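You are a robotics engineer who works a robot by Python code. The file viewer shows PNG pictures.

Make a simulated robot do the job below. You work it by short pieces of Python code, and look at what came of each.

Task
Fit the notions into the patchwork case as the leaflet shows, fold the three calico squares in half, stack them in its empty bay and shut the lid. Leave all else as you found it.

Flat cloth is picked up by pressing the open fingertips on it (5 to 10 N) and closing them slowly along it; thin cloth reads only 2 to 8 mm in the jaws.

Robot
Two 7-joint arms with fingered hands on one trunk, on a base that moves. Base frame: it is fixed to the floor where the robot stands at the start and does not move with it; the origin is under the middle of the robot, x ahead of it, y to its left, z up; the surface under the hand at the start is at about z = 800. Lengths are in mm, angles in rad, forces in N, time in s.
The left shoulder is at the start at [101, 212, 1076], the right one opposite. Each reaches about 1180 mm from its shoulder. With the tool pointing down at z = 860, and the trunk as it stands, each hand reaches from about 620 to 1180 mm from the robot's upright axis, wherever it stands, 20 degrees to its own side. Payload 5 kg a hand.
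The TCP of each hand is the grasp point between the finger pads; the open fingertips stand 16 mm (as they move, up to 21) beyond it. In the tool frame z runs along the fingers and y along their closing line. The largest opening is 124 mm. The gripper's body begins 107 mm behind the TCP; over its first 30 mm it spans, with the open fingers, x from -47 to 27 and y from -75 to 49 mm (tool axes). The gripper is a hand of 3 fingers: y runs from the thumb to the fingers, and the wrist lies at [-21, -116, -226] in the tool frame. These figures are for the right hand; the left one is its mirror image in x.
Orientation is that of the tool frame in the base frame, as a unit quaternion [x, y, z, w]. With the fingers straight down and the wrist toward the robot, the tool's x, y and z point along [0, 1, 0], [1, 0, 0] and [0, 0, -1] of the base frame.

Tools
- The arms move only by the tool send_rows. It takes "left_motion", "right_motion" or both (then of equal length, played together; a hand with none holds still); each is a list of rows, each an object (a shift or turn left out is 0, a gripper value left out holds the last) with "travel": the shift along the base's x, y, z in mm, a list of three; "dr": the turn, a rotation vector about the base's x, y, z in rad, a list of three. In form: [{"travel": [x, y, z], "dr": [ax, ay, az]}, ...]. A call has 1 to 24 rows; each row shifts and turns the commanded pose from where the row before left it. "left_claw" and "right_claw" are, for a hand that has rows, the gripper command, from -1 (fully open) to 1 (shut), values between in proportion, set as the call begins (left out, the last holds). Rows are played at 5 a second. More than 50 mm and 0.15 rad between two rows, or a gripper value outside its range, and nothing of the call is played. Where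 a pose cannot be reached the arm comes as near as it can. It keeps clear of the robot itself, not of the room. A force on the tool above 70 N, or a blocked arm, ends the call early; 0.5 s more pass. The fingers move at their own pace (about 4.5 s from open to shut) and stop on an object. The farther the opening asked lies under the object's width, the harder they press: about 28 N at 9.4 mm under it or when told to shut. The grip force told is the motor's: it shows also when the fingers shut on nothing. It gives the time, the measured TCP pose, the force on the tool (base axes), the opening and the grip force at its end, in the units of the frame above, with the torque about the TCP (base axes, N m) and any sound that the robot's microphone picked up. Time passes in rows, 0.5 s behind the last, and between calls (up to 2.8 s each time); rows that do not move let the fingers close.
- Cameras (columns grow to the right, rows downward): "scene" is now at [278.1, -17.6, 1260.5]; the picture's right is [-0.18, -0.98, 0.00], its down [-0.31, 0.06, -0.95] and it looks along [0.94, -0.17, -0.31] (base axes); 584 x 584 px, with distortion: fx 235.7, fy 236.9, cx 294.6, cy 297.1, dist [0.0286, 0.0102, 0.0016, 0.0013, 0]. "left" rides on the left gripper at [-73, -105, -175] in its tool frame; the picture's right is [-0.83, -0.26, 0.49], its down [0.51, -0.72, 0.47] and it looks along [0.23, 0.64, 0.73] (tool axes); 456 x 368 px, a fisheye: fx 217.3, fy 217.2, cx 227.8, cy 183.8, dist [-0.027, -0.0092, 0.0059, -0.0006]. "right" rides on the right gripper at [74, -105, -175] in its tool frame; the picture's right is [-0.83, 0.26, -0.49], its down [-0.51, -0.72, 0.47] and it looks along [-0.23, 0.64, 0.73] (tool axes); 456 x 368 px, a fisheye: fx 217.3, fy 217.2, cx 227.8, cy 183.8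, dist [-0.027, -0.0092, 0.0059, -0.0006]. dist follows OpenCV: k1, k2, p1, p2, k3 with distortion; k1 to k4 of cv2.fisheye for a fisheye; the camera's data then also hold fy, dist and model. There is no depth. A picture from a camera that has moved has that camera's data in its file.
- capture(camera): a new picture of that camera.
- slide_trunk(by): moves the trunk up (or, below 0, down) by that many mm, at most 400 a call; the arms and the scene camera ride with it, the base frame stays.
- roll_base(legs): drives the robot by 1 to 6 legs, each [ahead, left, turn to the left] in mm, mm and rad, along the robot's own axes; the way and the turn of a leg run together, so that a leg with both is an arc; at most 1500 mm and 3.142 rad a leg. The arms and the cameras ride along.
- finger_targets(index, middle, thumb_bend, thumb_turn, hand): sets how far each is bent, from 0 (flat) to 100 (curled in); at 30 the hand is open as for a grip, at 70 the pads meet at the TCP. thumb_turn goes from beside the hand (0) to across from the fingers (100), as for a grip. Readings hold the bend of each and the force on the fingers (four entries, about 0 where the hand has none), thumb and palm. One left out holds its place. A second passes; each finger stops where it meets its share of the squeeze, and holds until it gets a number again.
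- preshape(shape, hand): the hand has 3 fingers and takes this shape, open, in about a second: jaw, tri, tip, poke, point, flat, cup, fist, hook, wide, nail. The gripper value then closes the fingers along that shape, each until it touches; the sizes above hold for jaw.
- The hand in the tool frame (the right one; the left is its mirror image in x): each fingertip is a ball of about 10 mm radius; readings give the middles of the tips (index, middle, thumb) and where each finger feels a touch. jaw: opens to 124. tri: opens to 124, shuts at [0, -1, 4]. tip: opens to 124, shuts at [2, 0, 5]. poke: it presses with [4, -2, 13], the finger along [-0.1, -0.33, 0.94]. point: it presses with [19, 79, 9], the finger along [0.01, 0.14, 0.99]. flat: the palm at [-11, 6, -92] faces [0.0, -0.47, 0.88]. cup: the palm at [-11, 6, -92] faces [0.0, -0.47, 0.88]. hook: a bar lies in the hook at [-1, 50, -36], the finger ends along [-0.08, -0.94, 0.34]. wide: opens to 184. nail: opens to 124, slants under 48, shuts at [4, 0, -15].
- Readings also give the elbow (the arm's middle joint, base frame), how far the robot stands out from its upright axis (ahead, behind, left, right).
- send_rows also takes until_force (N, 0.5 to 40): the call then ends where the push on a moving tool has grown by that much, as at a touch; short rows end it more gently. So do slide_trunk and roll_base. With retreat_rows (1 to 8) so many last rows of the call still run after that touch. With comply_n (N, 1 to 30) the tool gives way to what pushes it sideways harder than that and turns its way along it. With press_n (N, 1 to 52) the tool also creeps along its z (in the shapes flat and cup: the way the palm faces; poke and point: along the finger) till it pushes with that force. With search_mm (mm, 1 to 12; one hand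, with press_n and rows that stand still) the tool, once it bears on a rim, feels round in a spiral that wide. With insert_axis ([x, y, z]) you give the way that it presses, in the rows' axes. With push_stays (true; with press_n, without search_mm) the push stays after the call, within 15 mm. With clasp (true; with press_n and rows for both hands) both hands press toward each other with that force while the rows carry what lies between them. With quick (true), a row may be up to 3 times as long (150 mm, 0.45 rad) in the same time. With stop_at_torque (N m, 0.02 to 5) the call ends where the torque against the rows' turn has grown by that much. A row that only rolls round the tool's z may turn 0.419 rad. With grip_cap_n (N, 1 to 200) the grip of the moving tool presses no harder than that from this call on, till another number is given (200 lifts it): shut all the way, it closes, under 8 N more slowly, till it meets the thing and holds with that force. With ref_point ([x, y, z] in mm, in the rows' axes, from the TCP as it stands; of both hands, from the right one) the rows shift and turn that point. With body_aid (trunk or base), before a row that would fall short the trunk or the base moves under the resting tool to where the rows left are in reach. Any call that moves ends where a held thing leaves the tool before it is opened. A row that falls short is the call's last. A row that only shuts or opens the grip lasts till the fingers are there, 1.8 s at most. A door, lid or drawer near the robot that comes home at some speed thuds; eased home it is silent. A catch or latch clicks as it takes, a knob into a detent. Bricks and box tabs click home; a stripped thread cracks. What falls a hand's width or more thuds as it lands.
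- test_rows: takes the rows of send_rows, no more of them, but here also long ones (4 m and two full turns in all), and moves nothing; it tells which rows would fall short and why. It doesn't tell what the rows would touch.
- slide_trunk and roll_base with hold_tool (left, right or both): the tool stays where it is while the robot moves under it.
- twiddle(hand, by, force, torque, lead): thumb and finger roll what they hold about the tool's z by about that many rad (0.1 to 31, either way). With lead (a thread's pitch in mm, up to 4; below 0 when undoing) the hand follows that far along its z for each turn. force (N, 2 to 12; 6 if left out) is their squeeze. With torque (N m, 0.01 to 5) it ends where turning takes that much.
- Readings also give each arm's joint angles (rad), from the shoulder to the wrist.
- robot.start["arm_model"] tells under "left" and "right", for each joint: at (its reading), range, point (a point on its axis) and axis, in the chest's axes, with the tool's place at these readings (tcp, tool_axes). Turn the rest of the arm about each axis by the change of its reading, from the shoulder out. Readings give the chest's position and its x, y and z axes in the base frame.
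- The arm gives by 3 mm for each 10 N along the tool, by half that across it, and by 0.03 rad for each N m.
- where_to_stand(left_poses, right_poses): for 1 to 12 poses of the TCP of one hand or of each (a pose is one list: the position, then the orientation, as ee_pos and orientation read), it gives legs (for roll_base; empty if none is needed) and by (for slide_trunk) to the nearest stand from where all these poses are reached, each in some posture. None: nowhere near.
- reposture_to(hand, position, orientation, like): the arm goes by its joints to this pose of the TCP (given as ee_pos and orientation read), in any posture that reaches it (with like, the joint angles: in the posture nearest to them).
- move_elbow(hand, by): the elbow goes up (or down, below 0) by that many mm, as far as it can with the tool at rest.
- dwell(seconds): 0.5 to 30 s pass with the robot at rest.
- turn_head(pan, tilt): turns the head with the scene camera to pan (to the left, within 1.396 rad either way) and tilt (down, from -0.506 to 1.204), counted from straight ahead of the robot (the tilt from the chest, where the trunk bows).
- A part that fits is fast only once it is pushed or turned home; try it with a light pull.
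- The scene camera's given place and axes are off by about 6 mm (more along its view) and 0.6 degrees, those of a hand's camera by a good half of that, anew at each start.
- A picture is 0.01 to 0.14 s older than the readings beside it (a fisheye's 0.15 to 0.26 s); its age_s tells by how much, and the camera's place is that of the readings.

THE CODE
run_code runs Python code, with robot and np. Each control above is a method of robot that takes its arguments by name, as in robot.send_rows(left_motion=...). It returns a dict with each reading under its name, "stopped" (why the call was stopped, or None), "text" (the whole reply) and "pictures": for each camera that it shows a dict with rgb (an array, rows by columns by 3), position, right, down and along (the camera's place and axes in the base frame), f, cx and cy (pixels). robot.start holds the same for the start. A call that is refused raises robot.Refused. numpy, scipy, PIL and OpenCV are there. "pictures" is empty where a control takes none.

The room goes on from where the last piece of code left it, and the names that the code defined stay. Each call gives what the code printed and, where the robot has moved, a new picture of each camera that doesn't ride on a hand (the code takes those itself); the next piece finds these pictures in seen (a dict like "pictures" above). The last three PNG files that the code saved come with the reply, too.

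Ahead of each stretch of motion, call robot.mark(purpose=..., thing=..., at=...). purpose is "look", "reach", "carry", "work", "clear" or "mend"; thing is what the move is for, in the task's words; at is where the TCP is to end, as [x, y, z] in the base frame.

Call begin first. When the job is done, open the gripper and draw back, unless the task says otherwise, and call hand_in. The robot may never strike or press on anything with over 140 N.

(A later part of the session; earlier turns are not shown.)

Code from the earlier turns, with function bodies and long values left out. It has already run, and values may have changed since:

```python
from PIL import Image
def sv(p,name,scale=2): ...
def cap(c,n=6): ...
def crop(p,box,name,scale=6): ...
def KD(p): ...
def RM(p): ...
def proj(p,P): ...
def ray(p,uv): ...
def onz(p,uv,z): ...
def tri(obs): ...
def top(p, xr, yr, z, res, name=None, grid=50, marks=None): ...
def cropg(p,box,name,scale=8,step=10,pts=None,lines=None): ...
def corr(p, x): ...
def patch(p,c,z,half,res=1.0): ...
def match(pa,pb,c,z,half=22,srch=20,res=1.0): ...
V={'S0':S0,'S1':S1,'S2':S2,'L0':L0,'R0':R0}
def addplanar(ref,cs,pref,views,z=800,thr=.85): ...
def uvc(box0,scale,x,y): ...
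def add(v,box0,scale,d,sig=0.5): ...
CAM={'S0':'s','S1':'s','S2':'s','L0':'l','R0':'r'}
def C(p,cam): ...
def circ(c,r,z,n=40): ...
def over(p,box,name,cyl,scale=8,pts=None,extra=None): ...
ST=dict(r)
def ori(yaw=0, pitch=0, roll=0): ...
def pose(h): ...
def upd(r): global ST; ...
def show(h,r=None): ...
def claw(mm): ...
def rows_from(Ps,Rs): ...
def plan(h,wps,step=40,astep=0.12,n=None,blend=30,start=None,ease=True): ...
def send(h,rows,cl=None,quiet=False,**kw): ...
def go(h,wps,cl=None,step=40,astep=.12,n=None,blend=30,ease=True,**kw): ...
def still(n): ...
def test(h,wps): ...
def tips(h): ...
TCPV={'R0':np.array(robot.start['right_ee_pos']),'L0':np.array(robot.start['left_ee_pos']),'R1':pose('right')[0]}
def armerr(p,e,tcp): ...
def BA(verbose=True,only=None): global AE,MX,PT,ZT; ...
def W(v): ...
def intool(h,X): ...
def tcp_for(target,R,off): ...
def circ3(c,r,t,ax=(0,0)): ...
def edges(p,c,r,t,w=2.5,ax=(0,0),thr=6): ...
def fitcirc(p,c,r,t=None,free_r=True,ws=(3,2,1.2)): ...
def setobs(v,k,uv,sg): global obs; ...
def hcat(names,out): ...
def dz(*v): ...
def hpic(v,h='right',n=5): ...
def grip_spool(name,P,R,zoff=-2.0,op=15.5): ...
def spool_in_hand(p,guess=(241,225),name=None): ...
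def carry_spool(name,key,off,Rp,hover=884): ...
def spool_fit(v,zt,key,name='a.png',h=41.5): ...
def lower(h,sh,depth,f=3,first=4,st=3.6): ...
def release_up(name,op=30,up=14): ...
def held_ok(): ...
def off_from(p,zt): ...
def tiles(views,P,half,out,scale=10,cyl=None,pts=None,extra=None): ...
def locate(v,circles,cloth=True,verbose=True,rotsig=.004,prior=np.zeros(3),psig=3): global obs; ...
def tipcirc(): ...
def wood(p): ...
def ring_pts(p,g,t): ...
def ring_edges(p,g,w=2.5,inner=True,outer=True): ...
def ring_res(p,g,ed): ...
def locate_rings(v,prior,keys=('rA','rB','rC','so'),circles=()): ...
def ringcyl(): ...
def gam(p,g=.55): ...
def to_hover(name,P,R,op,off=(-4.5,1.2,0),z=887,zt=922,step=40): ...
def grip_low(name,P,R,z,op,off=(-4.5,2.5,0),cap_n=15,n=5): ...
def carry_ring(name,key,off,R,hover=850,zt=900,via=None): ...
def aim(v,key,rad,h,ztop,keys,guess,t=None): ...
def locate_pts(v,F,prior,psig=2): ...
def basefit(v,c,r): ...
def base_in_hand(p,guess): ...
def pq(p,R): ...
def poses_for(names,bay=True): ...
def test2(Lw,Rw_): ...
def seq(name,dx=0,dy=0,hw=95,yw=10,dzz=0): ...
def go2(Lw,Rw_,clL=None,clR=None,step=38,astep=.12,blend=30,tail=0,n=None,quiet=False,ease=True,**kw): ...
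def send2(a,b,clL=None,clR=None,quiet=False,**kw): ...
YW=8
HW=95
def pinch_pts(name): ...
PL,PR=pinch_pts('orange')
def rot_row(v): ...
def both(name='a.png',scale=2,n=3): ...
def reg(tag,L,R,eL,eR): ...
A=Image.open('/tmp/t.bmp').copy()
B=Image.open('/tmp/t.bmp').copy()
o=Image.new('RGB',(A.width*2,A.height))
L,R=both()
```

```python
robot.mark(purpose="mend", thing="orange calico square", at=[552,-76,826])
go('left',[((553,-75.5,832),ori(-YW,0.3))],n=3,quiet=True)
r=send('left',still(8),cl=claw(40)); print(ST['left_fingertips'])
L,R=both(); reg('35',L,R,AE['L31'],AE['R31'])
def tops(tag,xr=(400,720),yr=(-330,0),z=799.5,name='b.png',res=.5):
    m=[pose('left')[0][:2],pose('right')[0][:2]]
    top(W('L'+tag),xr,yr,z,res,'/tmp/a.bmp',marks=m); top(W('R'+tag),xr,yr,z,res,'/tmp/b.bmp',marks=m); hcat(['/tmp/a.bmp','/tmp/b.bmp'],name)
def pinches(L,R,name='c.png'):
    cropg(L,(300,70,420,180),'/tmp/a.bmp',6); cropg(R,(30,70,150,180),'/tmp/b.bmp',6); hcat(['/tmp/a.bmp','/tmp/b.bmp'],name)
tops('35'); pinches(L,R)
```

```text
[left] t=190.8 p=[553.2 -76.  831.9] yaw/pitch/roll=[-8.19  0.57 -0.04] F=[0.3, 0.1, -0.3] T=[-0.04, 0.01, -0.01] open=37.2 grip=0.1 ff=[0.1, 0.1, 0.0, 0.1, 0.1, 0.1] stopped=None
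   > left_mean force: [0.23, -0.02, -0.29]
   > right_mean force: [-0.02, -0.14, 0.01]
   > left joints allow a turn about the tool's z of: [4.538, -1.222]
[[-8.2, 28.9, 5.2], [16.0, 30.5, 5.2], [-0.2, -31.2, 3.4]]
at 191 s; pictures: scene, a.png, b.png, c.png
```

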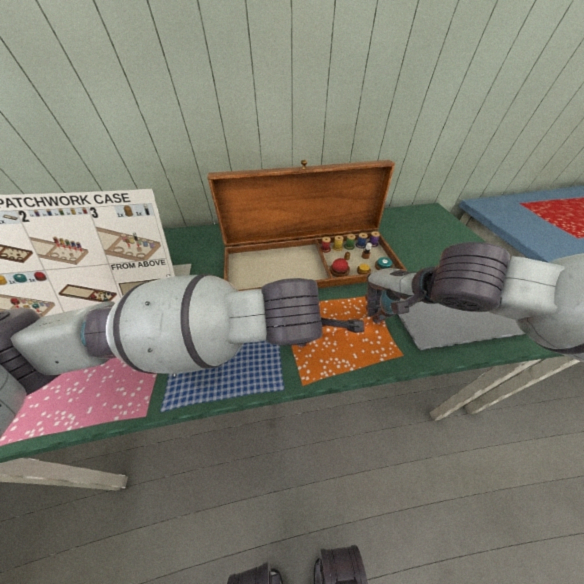

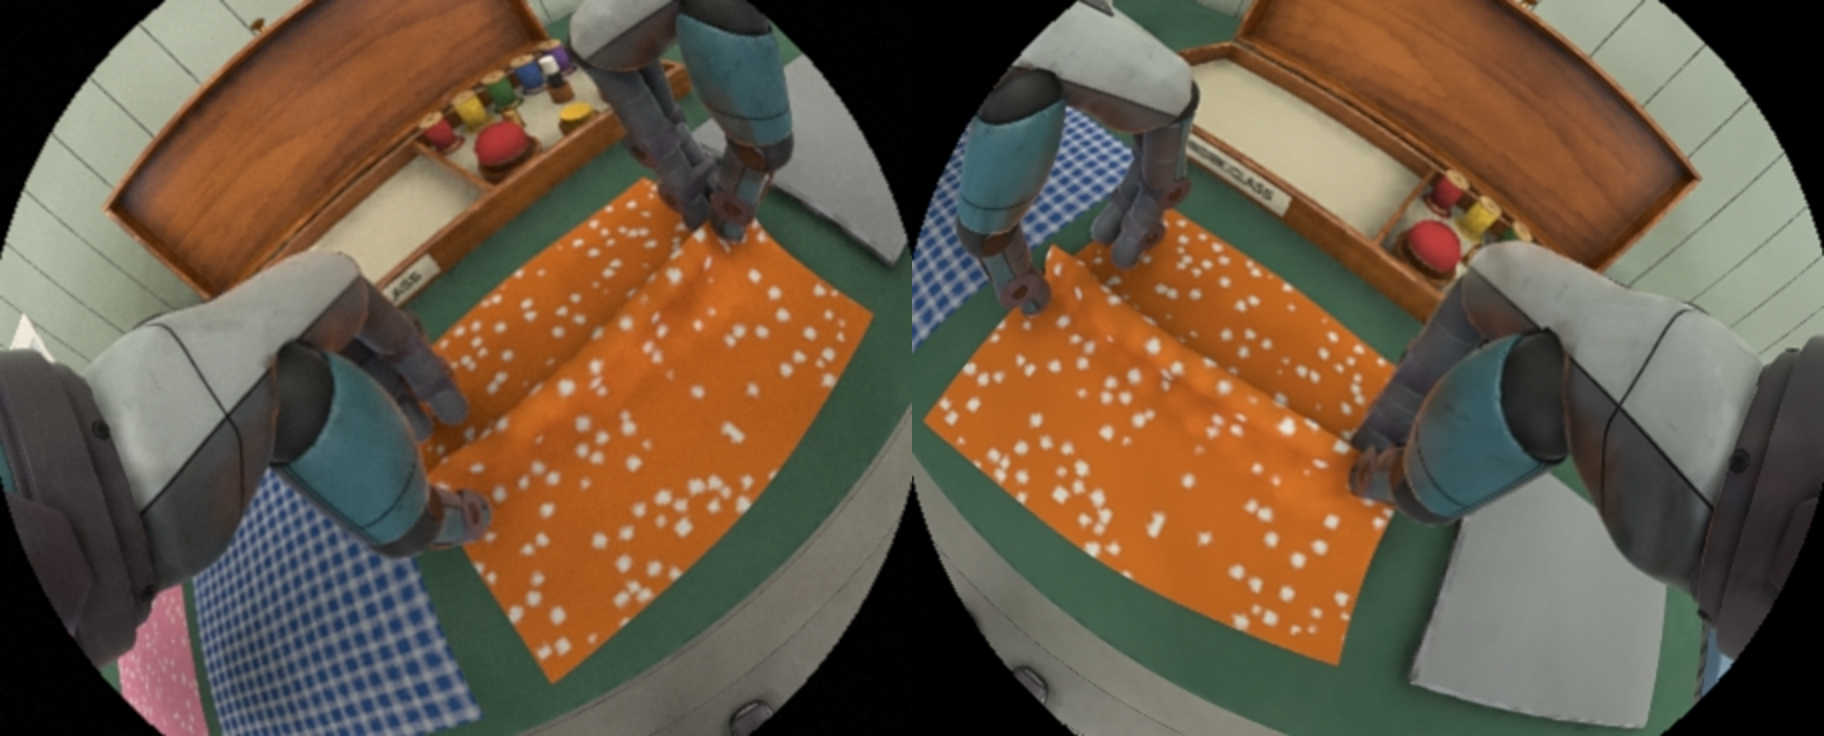

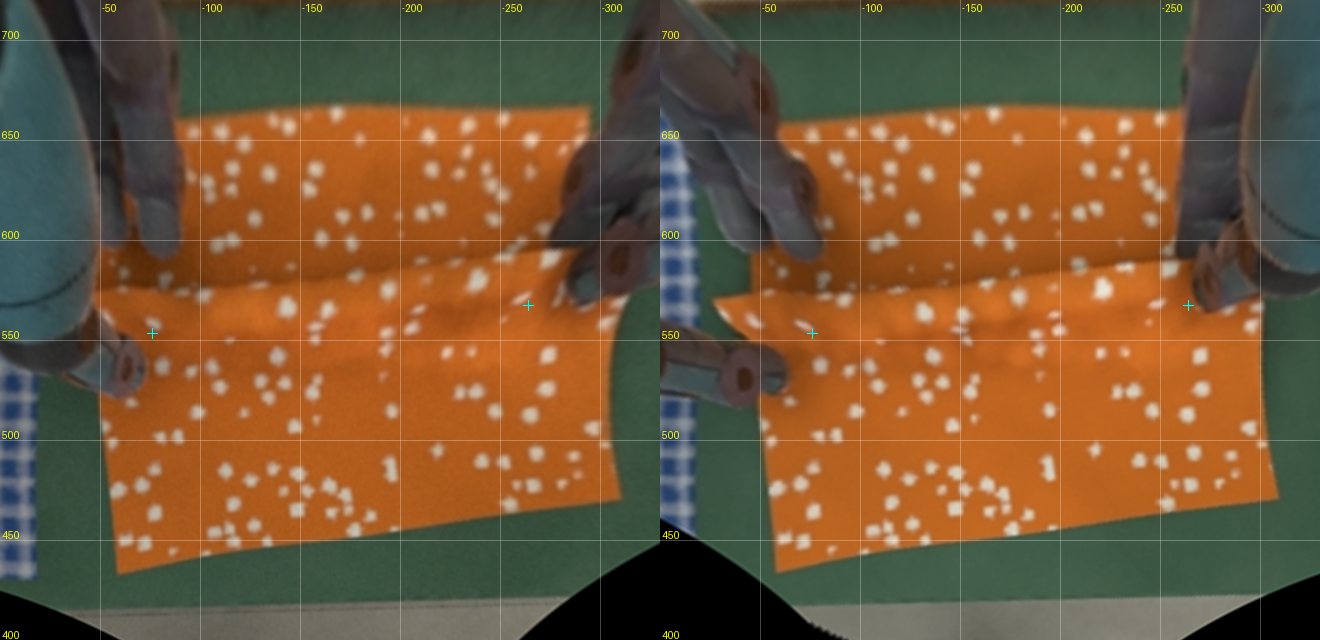

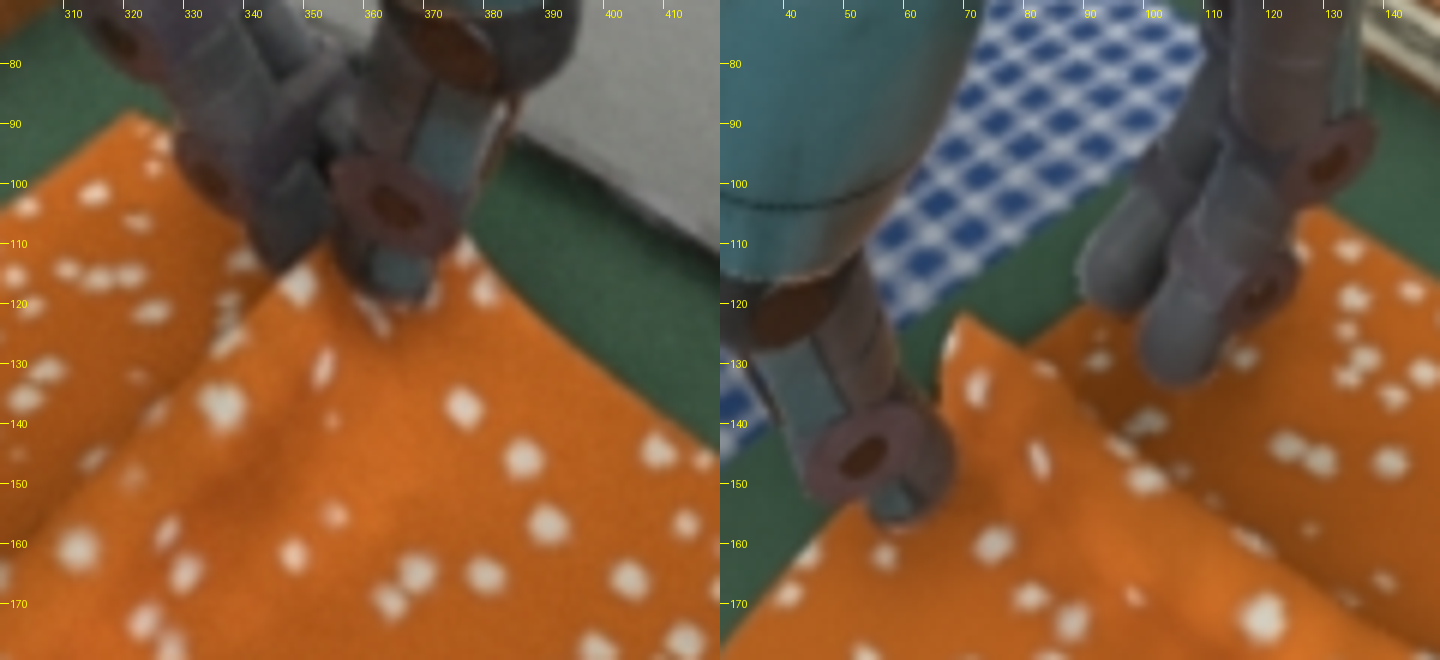

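```python
robot.mark(purpose="mend", thing="orange calico square", at=[546,-76,821])
go('left',[((549,-76,826),ori(-YW,0.3)),((545.5,-76,820.5),ori(-YW,0.3))],n=3,quiet=True)
r=send('left',still(8),cl=1,grip_cap_n=25); print(ST['left_fingertips'])
L,R=cap('left',3),cap('right',3); pinches(L,R,'a.png')
p=pose('left')[0]
robot.mark(purpose="work", thing="orange calico square", at=[560,-76,848])
go('left',[((556,-75.5,846),ori(-YW,0.3))],n=4,quiet=True); send('left',still(2))
L,R=cap('left',3),cap('right',3); reg('36',L,R,AE['L31'],AE['R31'])
tops('36'); pinches(L,R)
```

```text
[left] t=195.3 p=[545.7 -75.7 821. ] yaw/pitch/roll=[-7.87  0.17 -0.15] F=[0.2, -0.6, 1.5] T=[-0.04, 0.04, -0.01] open=0.0 grip=24.7 ff=[0.0, 0.0, 0.1, 0.1, 0.0, 0.0] stopped=None
   > left_mean force: [0.07, -0.32, 0.62]
   > right_mean force: [-0.03, 0.02, -0.04]
   > left joints allow a turn about the tool's z of: [4.538, -1.047]
[[-9.7, 5.1, 5.8], [15.5, 1.7, 4.3], [1.0, -9.3, 3.3]]
[left] t=197.2 p=[555.8 -75.4 845.8] yaw/pitch/roll=[-7.87  0.16  0.01] F=[0.1, 0.2, -0.4] T=[-0.06, -0.01, -0.02] open=0.0 grip=24.9 ff=[0.0, 0.0, 0.0, 0.0, 0.1, 0.1] stopped=None
   > left_mean force: [0.06, 0.16, -0.36]
   > right_mean force: [-0.01, -0.18, 0.03]
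   > left joints allow a turn about the tool's z of: [4.538, -1.222]
at 198 s; pictures: scene, a.png, b.png, c.png
```

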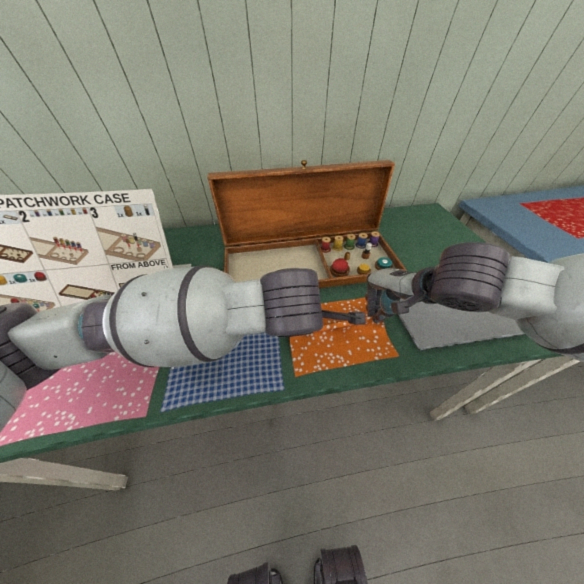

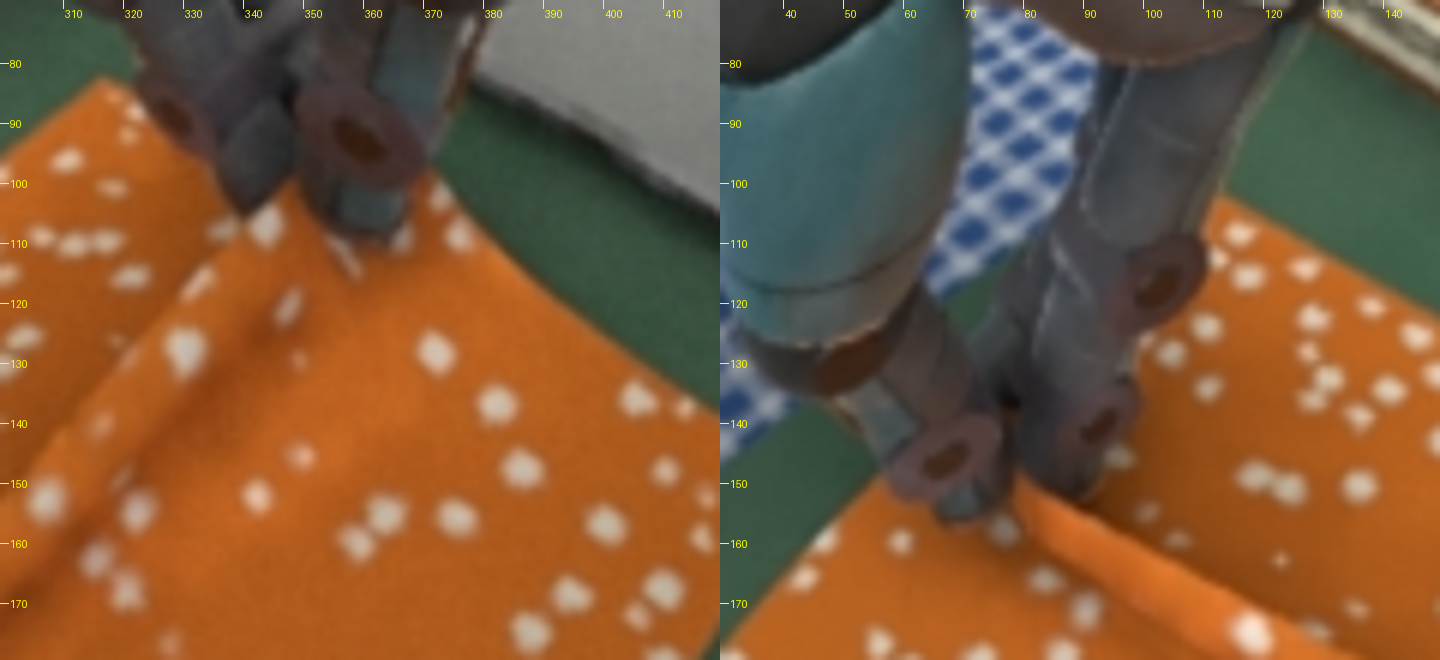

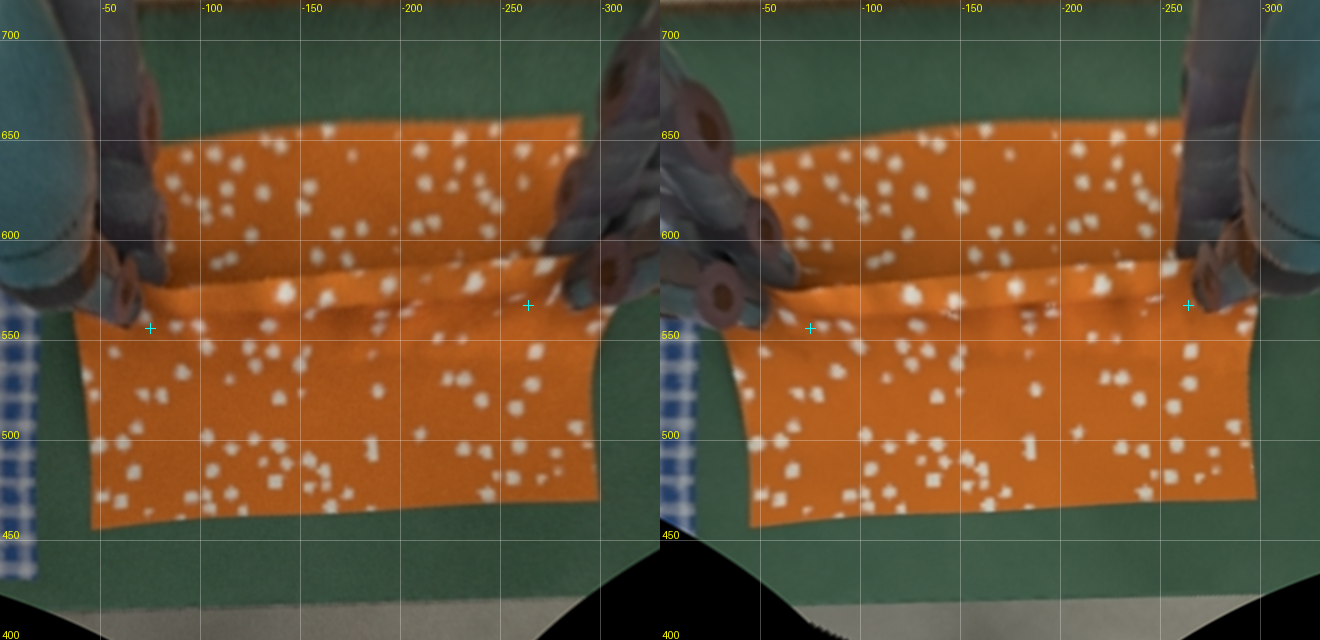

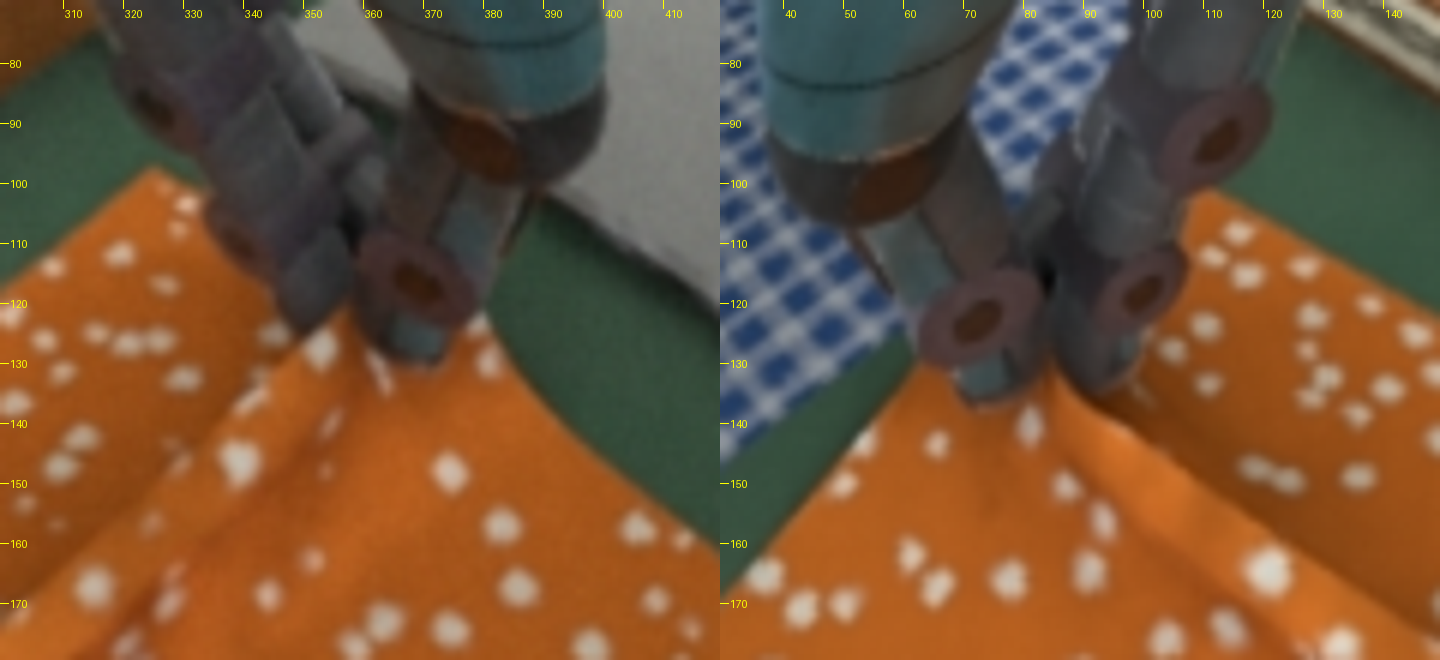

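```python
BY=-38.3; ROT=np.tan(np.radians(1.4))
def pair(x,y,z,pitch=0,hw=HW+0.5,rot=ROT,dzr=2.0):
    return ((x-hw*rot,y+hw,z),ori(-YW,pitch)),((x+hw*rot+1.5,y-hw-1.5,z+dzr),ori(YW,pitch))
def gopair(pts,**kw):
    P=[pair(*p) for p in pts]; return go2([p[0] for p in P],[p[1] for p in P],**kw)
robot.mark(purpose="work", thing="orange calico square", at=[564,-265,965])
gopair([(561,-169.5,900,0),(563,-169,968,0)],step=24,quiet=True)
robot.mark(purpose="carry", thing="orange calico square", at=[892,-135,965])
gopair([(700,-90,975,6),(800,BY,972,12),(888,BY,962,14)],step=30,blend=60,tail=3)
L,R=both(); S=cap('scene',4); cropg(S,(170,130,430,330),'b.png',4)
```

```text
[left] t=203.2 p=[885.9  57.4 962. ] yaw/pitch/roll=[-8.   13.77 -0.1 ] F=[0.1, -0.9, -0.3] T=[-0.05, -0.02, -0.01] open=0.0 grip=25.6 ff=[0.0, 0.1, 0.0, 0.1, 0.0, 0.0] stopped=None
[right] t=203.2 p=[ 892.2 -135.2  963.7] yaw/pitch/roll=[ 8.01 13.69  0.02] F=[-0.2, 1.0, 0.0] T=[0.0, 0.0, 0.02] open=0.0 grip=24.8 ff=[0.1, 0.1, 0.0, 0.0, 0.1, 0.1] stopped=None
   > left_mean force: [0.33, -1.04, -0.33]
   > right_mean force: [-0.05, 0.96, 0.08]
   > left joints allow a turn about the tool's z of: [3.491, -2.269]
   > right joints allow a turn about the tool's z of: [2.269, -3.491]
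elbows [482.9, 471.1, 1112.0] [444.9, -485.8, 1013.9]
at 203 s; pictures: scene, a.png, b.png
```

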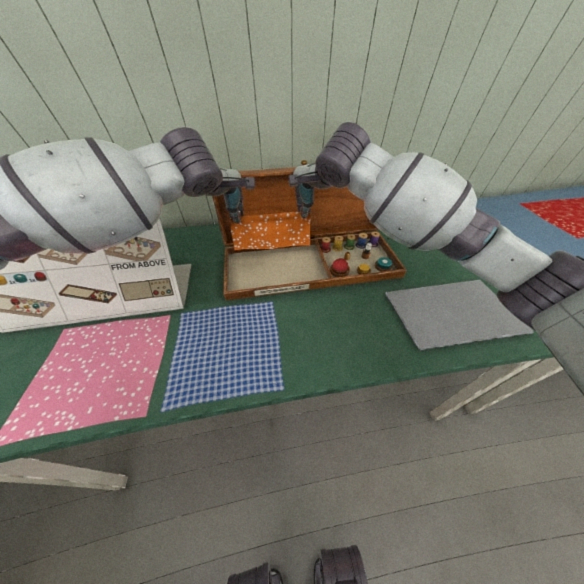

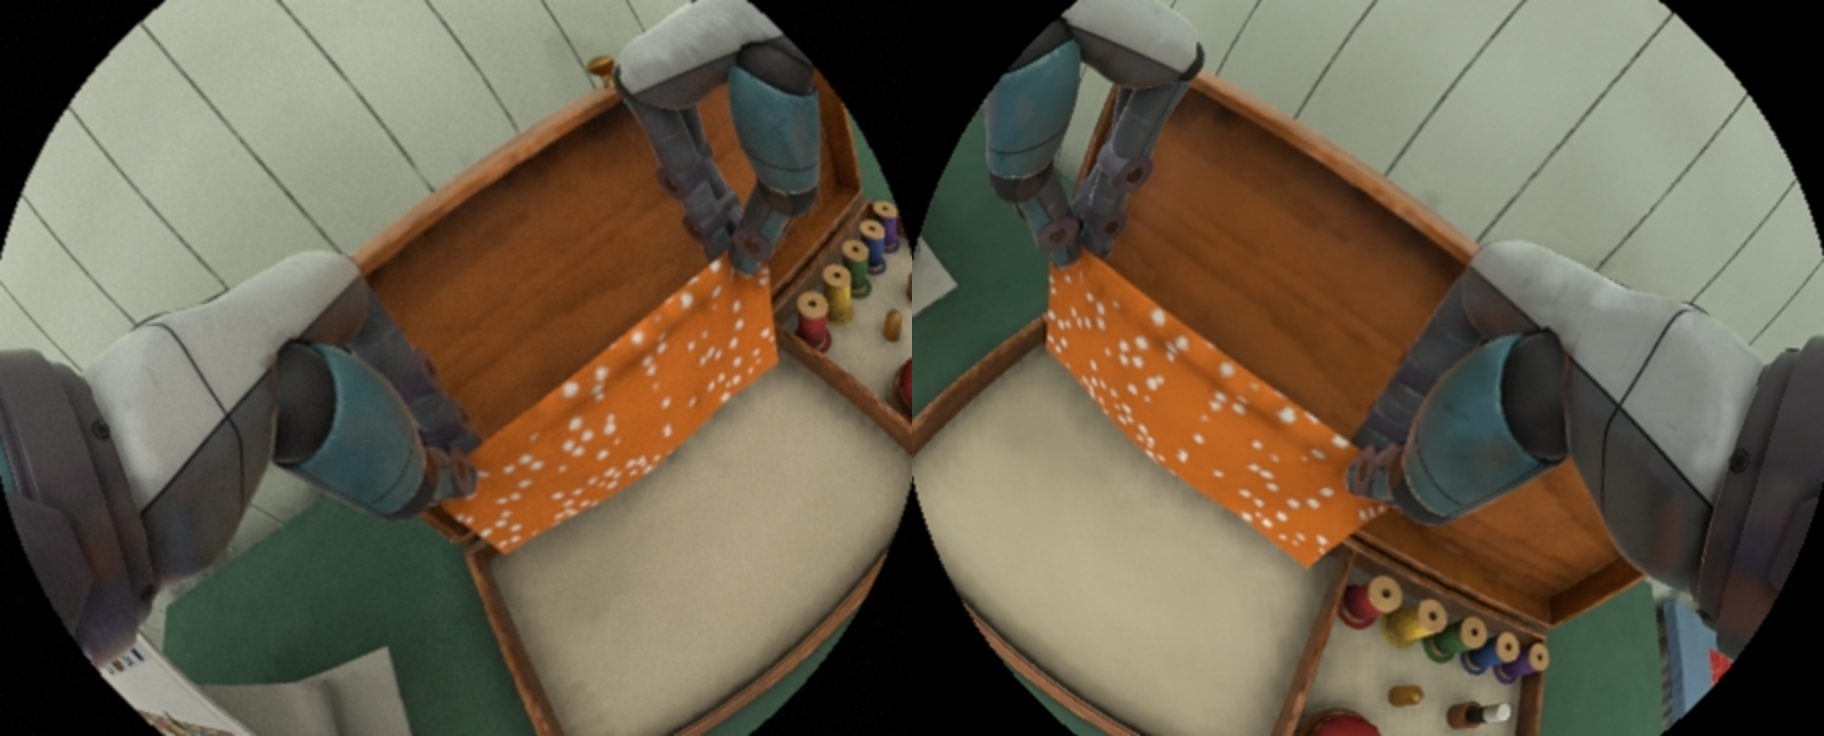

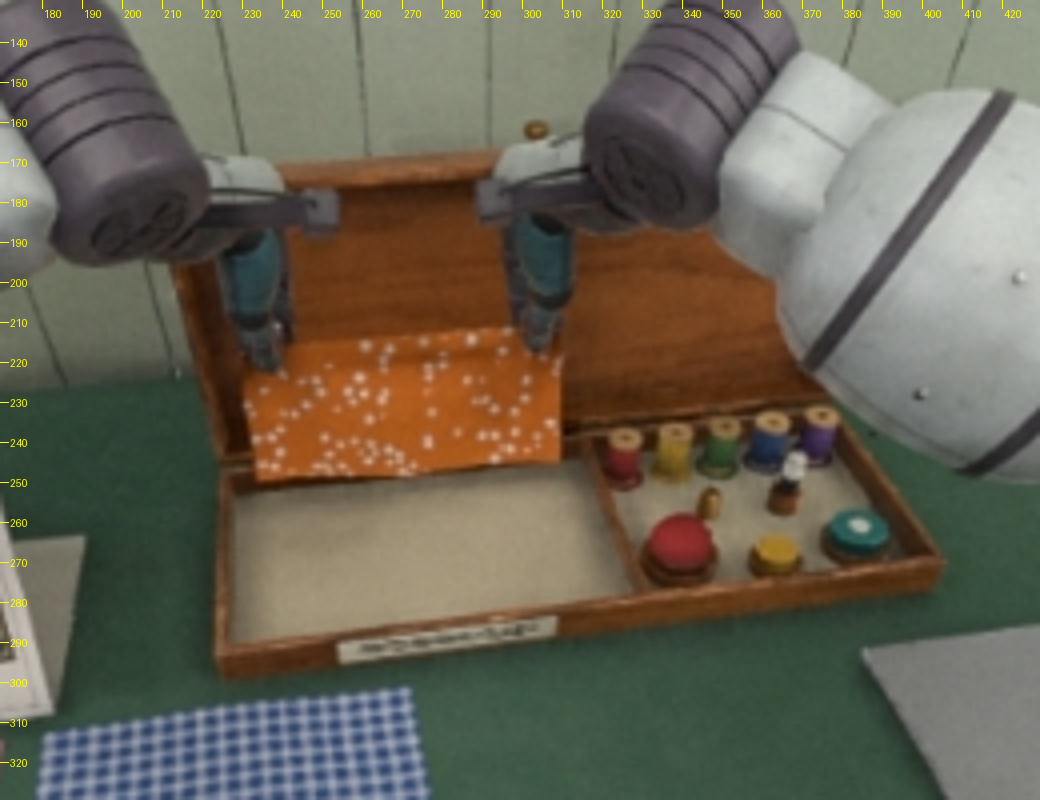

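```python
Lc,Rc,Sc=C(L,'l'),C(R,'r'),C(S,'s')
print(tri([(Lc,(504/2-.5,554/2-.5)),(Rc,((1047-912)/2-.5,346/2-.5)),(Sc,uvc((170,130),4,257,480))]))
print(tri([(Lc,(778/2-.5,360/2-.5)),(Rc,((1309-912)/2-.5,568/2-.5)),(Sc,uvc((170,130),4,560,461))]))
cropg(L,(215,110,410,300),'/tmp/a.bmp',4); cropg(R,(50,110,245,300),'/tmp/b.bmp',4); hcat(['/tmp/a.bmp','/tmp/b.bmp'],'a.png')
# bay inner floor corners
print(tri([(W('L0'),uvc((200,10),5,343,920)),(W('R0'),uvc((30,15),5,318,402)),(W('S2'),uvc((55,145),5,366,695))]))
top(W('R12'),(690,960),(-230,140),831,.5,'b.png',grid=25)
```

```text
(array([902.8 ,  93.54, 832.82]), [array([-1.7, -0.7]), array([-0.5,  2.2]), array([ 0. , -0.3])])
(array([ 888.42, -162.98,  835.7 ]), [array([-1.1,  0.3]), array([-1.1,  0.9]), array([ 0.6, -0.5])])
(array([919.7 , 118.67, 808.  ]), [array([ 0.1, -0.1]), array([-0. ,  0.1]), array([-0.2,  0. ])])
at 203 s; pictures: a.png, b.png
```

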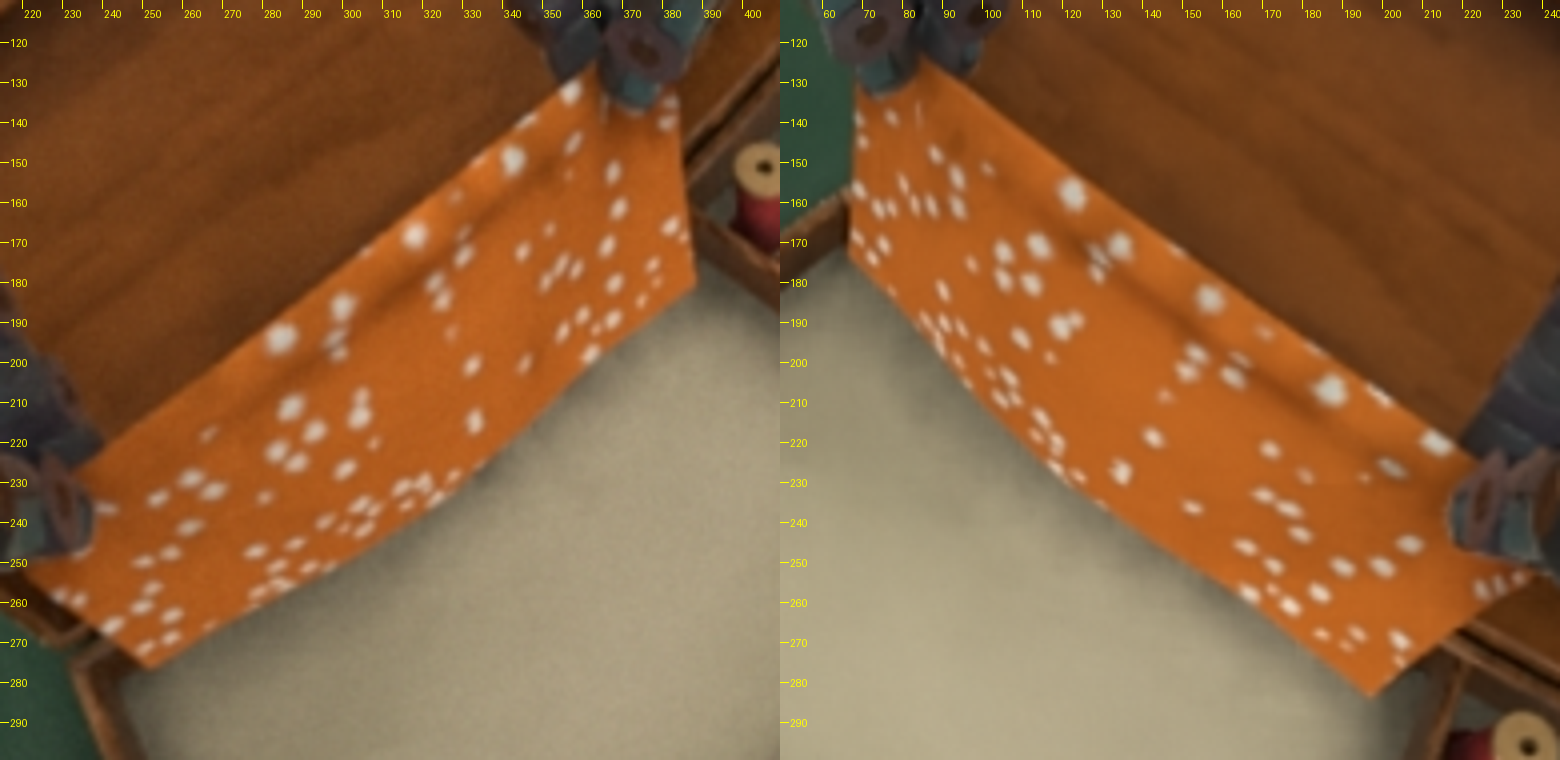

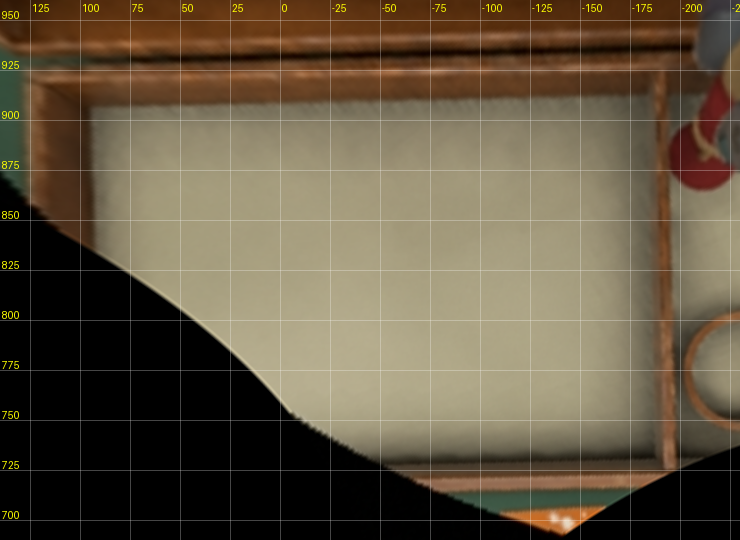

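```python
BY=-39.3
robot.mark(purpose="work", thing="orange calico square", at=[778,-136,842])
LAY=[(881,BY,944,14),(866,BY,932,14),(841,BY,914,15),(814,BY,888,16),(791,BY,862,16),(775,BY,840,16)]
gopair(LAY,step=13,blend=12,tail=2)
L,R=both(); S=cap('scene',4); cropg(S,(190,170,400,330),'b.png',5)
```

```text
[left] t=206.9 p=[772.7  56.  839.4] yaw/pitch/roll=[-7.9  15.91 -0.29] F=[0.0, -0.2, 0.3] T=[-0.04, 0.04, -0.03] open=0.0 grip=25.0 ff=[0.0, 0.0, 0.1, 0.0, 0.0, 0.0] stopped=None
[right] t=206.9 p=[ 779.  -136.5  842.4] yaw/pitch/roll=[ 7.96 16.12 -0.15] F=[0.0, 0.4, 0.2] T=[0.0, 0.04, 0.03] open=0.0 grip=25.1 ff=[0.1, 0.0, 0.0, 0.0, 0.1, 0.0] stopped=None
   > left_mean force: [-0.11, -0.37, 0.18]
   > right_mean force: [0.04, 0.39, 0.21]
   > left joints allow a turn about the tool's z of: [1.047, -1.745]
   > right joints allow a turn about the tool's z of: [1.047, -4.014]
elbows [435.1, 510.9, 1040.0] [359.1, -539.2, 953.0]
at 207 s; pictures: scene, a.png, b.png
```

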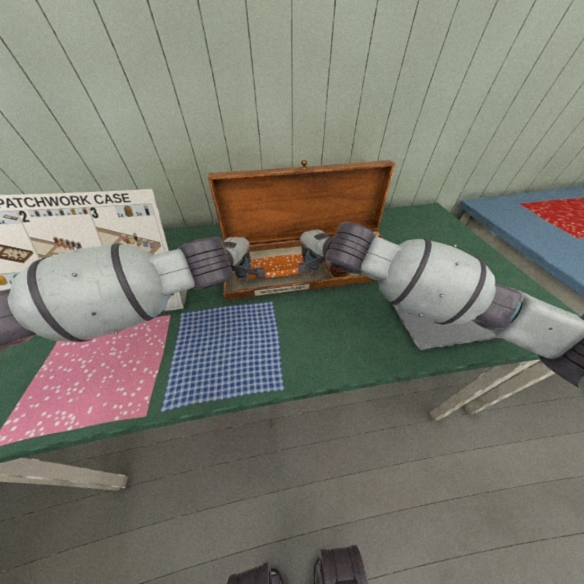

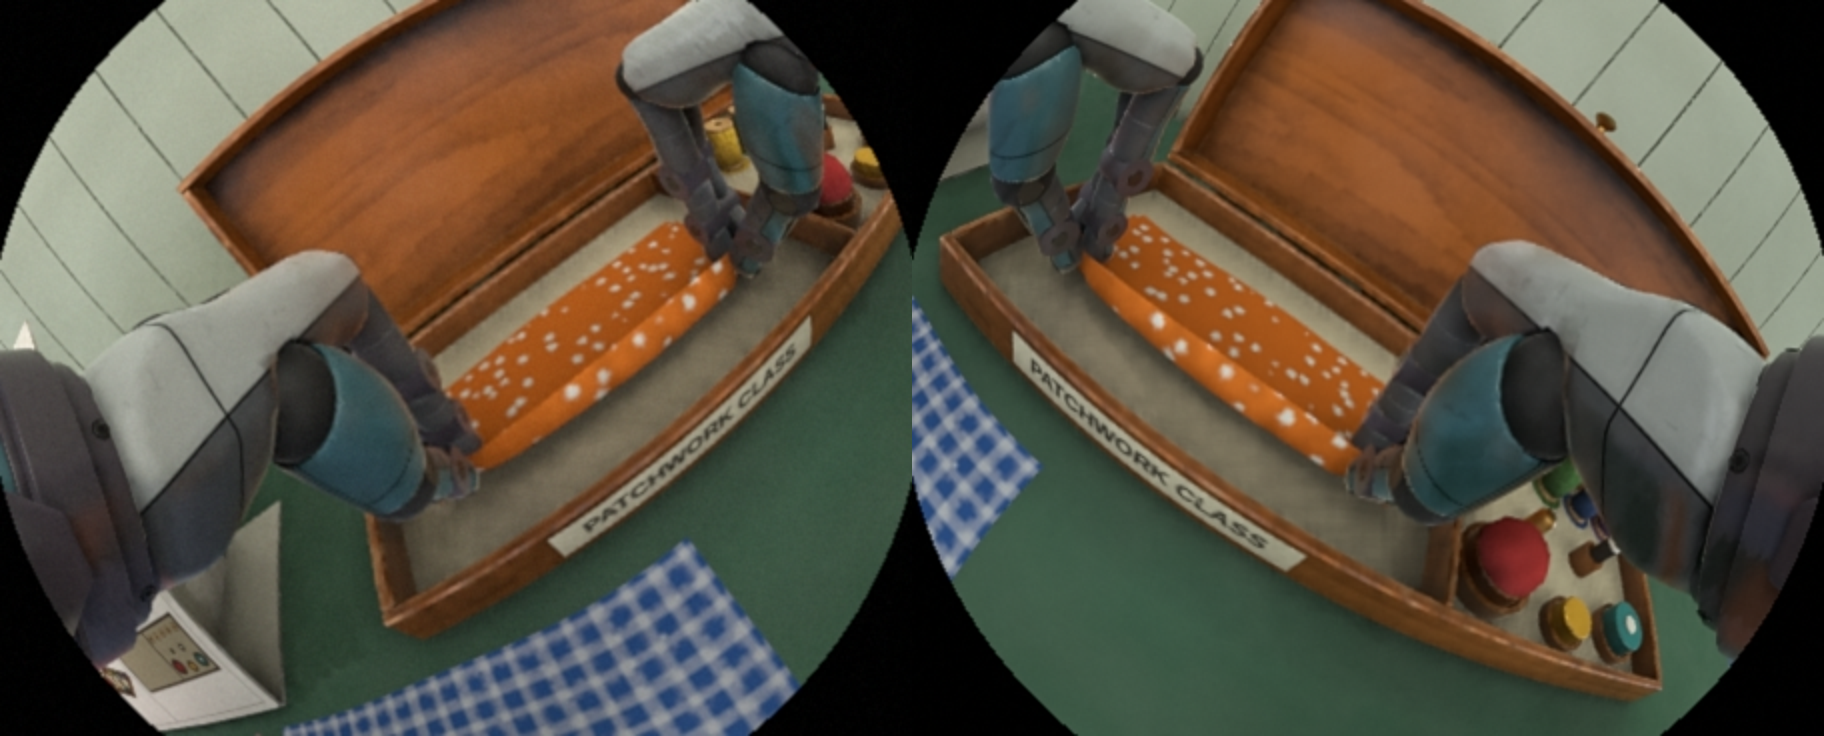

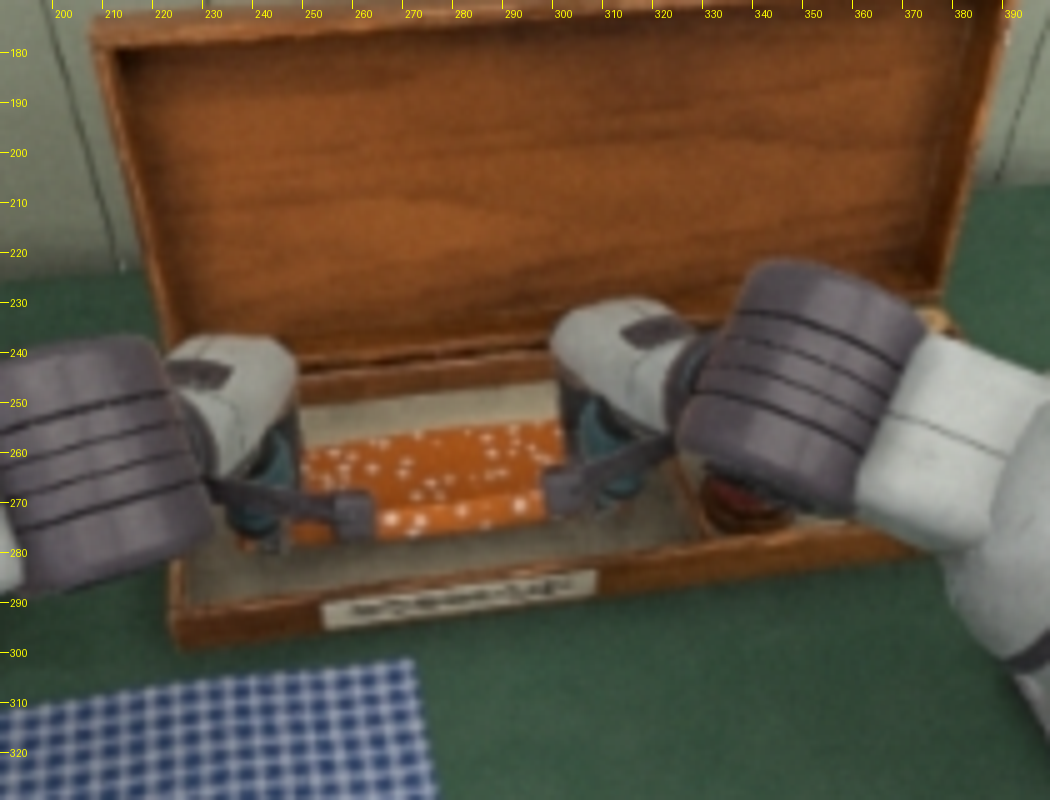

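```python
robot.mark(purpose="clear", thing="orange calico square", at=[772,-136.5,880])
r=send2(still(6),still(6),claw(26),claw(26))
L,R=both()
r=gopair([(770,BY,852,15),(764,BY,885,12)],step=14,tail=2)
L,R=both('b.png'); reg('37',L,R,np.zeros(6),np.array([-1.5,1,-2.5,0,0,0])); tops('37',(700,950),(-210,140),810,'c.png',res=.45)
```

```text
[left] t=208.9 p=[772.9  55.9 839.7] yaw/pitch/roll=[-7.89 16.   -0.37] F=[0.0, 0.2, 0.3] T=[-0.02, 0.03, -0.01] open=26.0 grip=0.0 ff=[0.1, 0.0, 0.0, 0.1, 0.0, 0.0] stopped=None
[right] t=208.9 p=[ 779.  -136.7  842.5] yaw/pitch/roll=[ 7.96 16.12 -0.15] F=[0.0, -0.2, 0.1] T=[0.02, 0.01, 0.03] open=27.3 grip=0.1 ff=[0.0, 0.1, 0.0, 0.0, 0.0, 0.0] stopped=None
   > left_mean force: [0.05, 0.07, 0.27]
   > right_mean force: [0.08, -0.04, 0.18]
   > left joints allow a turn about the tool's z of: [1.047, -1.745]
   > right joints allow a turn about the tool's z of: [1.047, -4.014]
elbows [435.1, 510.9, 1040.0] [359.1, -539.2, 953.0]
[left] t=210.4 p=[761.5  56.2 885.2] yaw/pitch/roll=[-8.03 12.11  0.28] F=[0.3, 0.1, 0.1] T=[-0.03, 0.04, -0.02] open=26.0 grip=0.1 ff=[0.0, 0.1, 0.0, 0.0, 0.0, 0.0] stopped=None
[right] t=210.4 p=[ 768.  -136.3  886.8] yaw/pitch/roll=[ 7.73 11.89  0.17] F=[0.0, -0.1, -0.1] T=[0.01, -0.02, 0.02] open=27.3 grip=0.0 ff=[0.0, 0.0, 0.1, 0.0, 0.1, 0.0] stopped=None
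   > left_mean force: [0.27, 0.04, 0.03]
   > right_mean force: [0.01, -0.26, -0.09]
   > left joints allow a turn about the tool's z of: [4.014, -1.745]
   > right joints allow a turn about the tool's z of: [1.92, -3.84]
elbows [444.1, 511.9, 1069.2] [376.1, -539.0, 978.1]
at 210 s; pictures: scene, a.png, b.png, c.png
```

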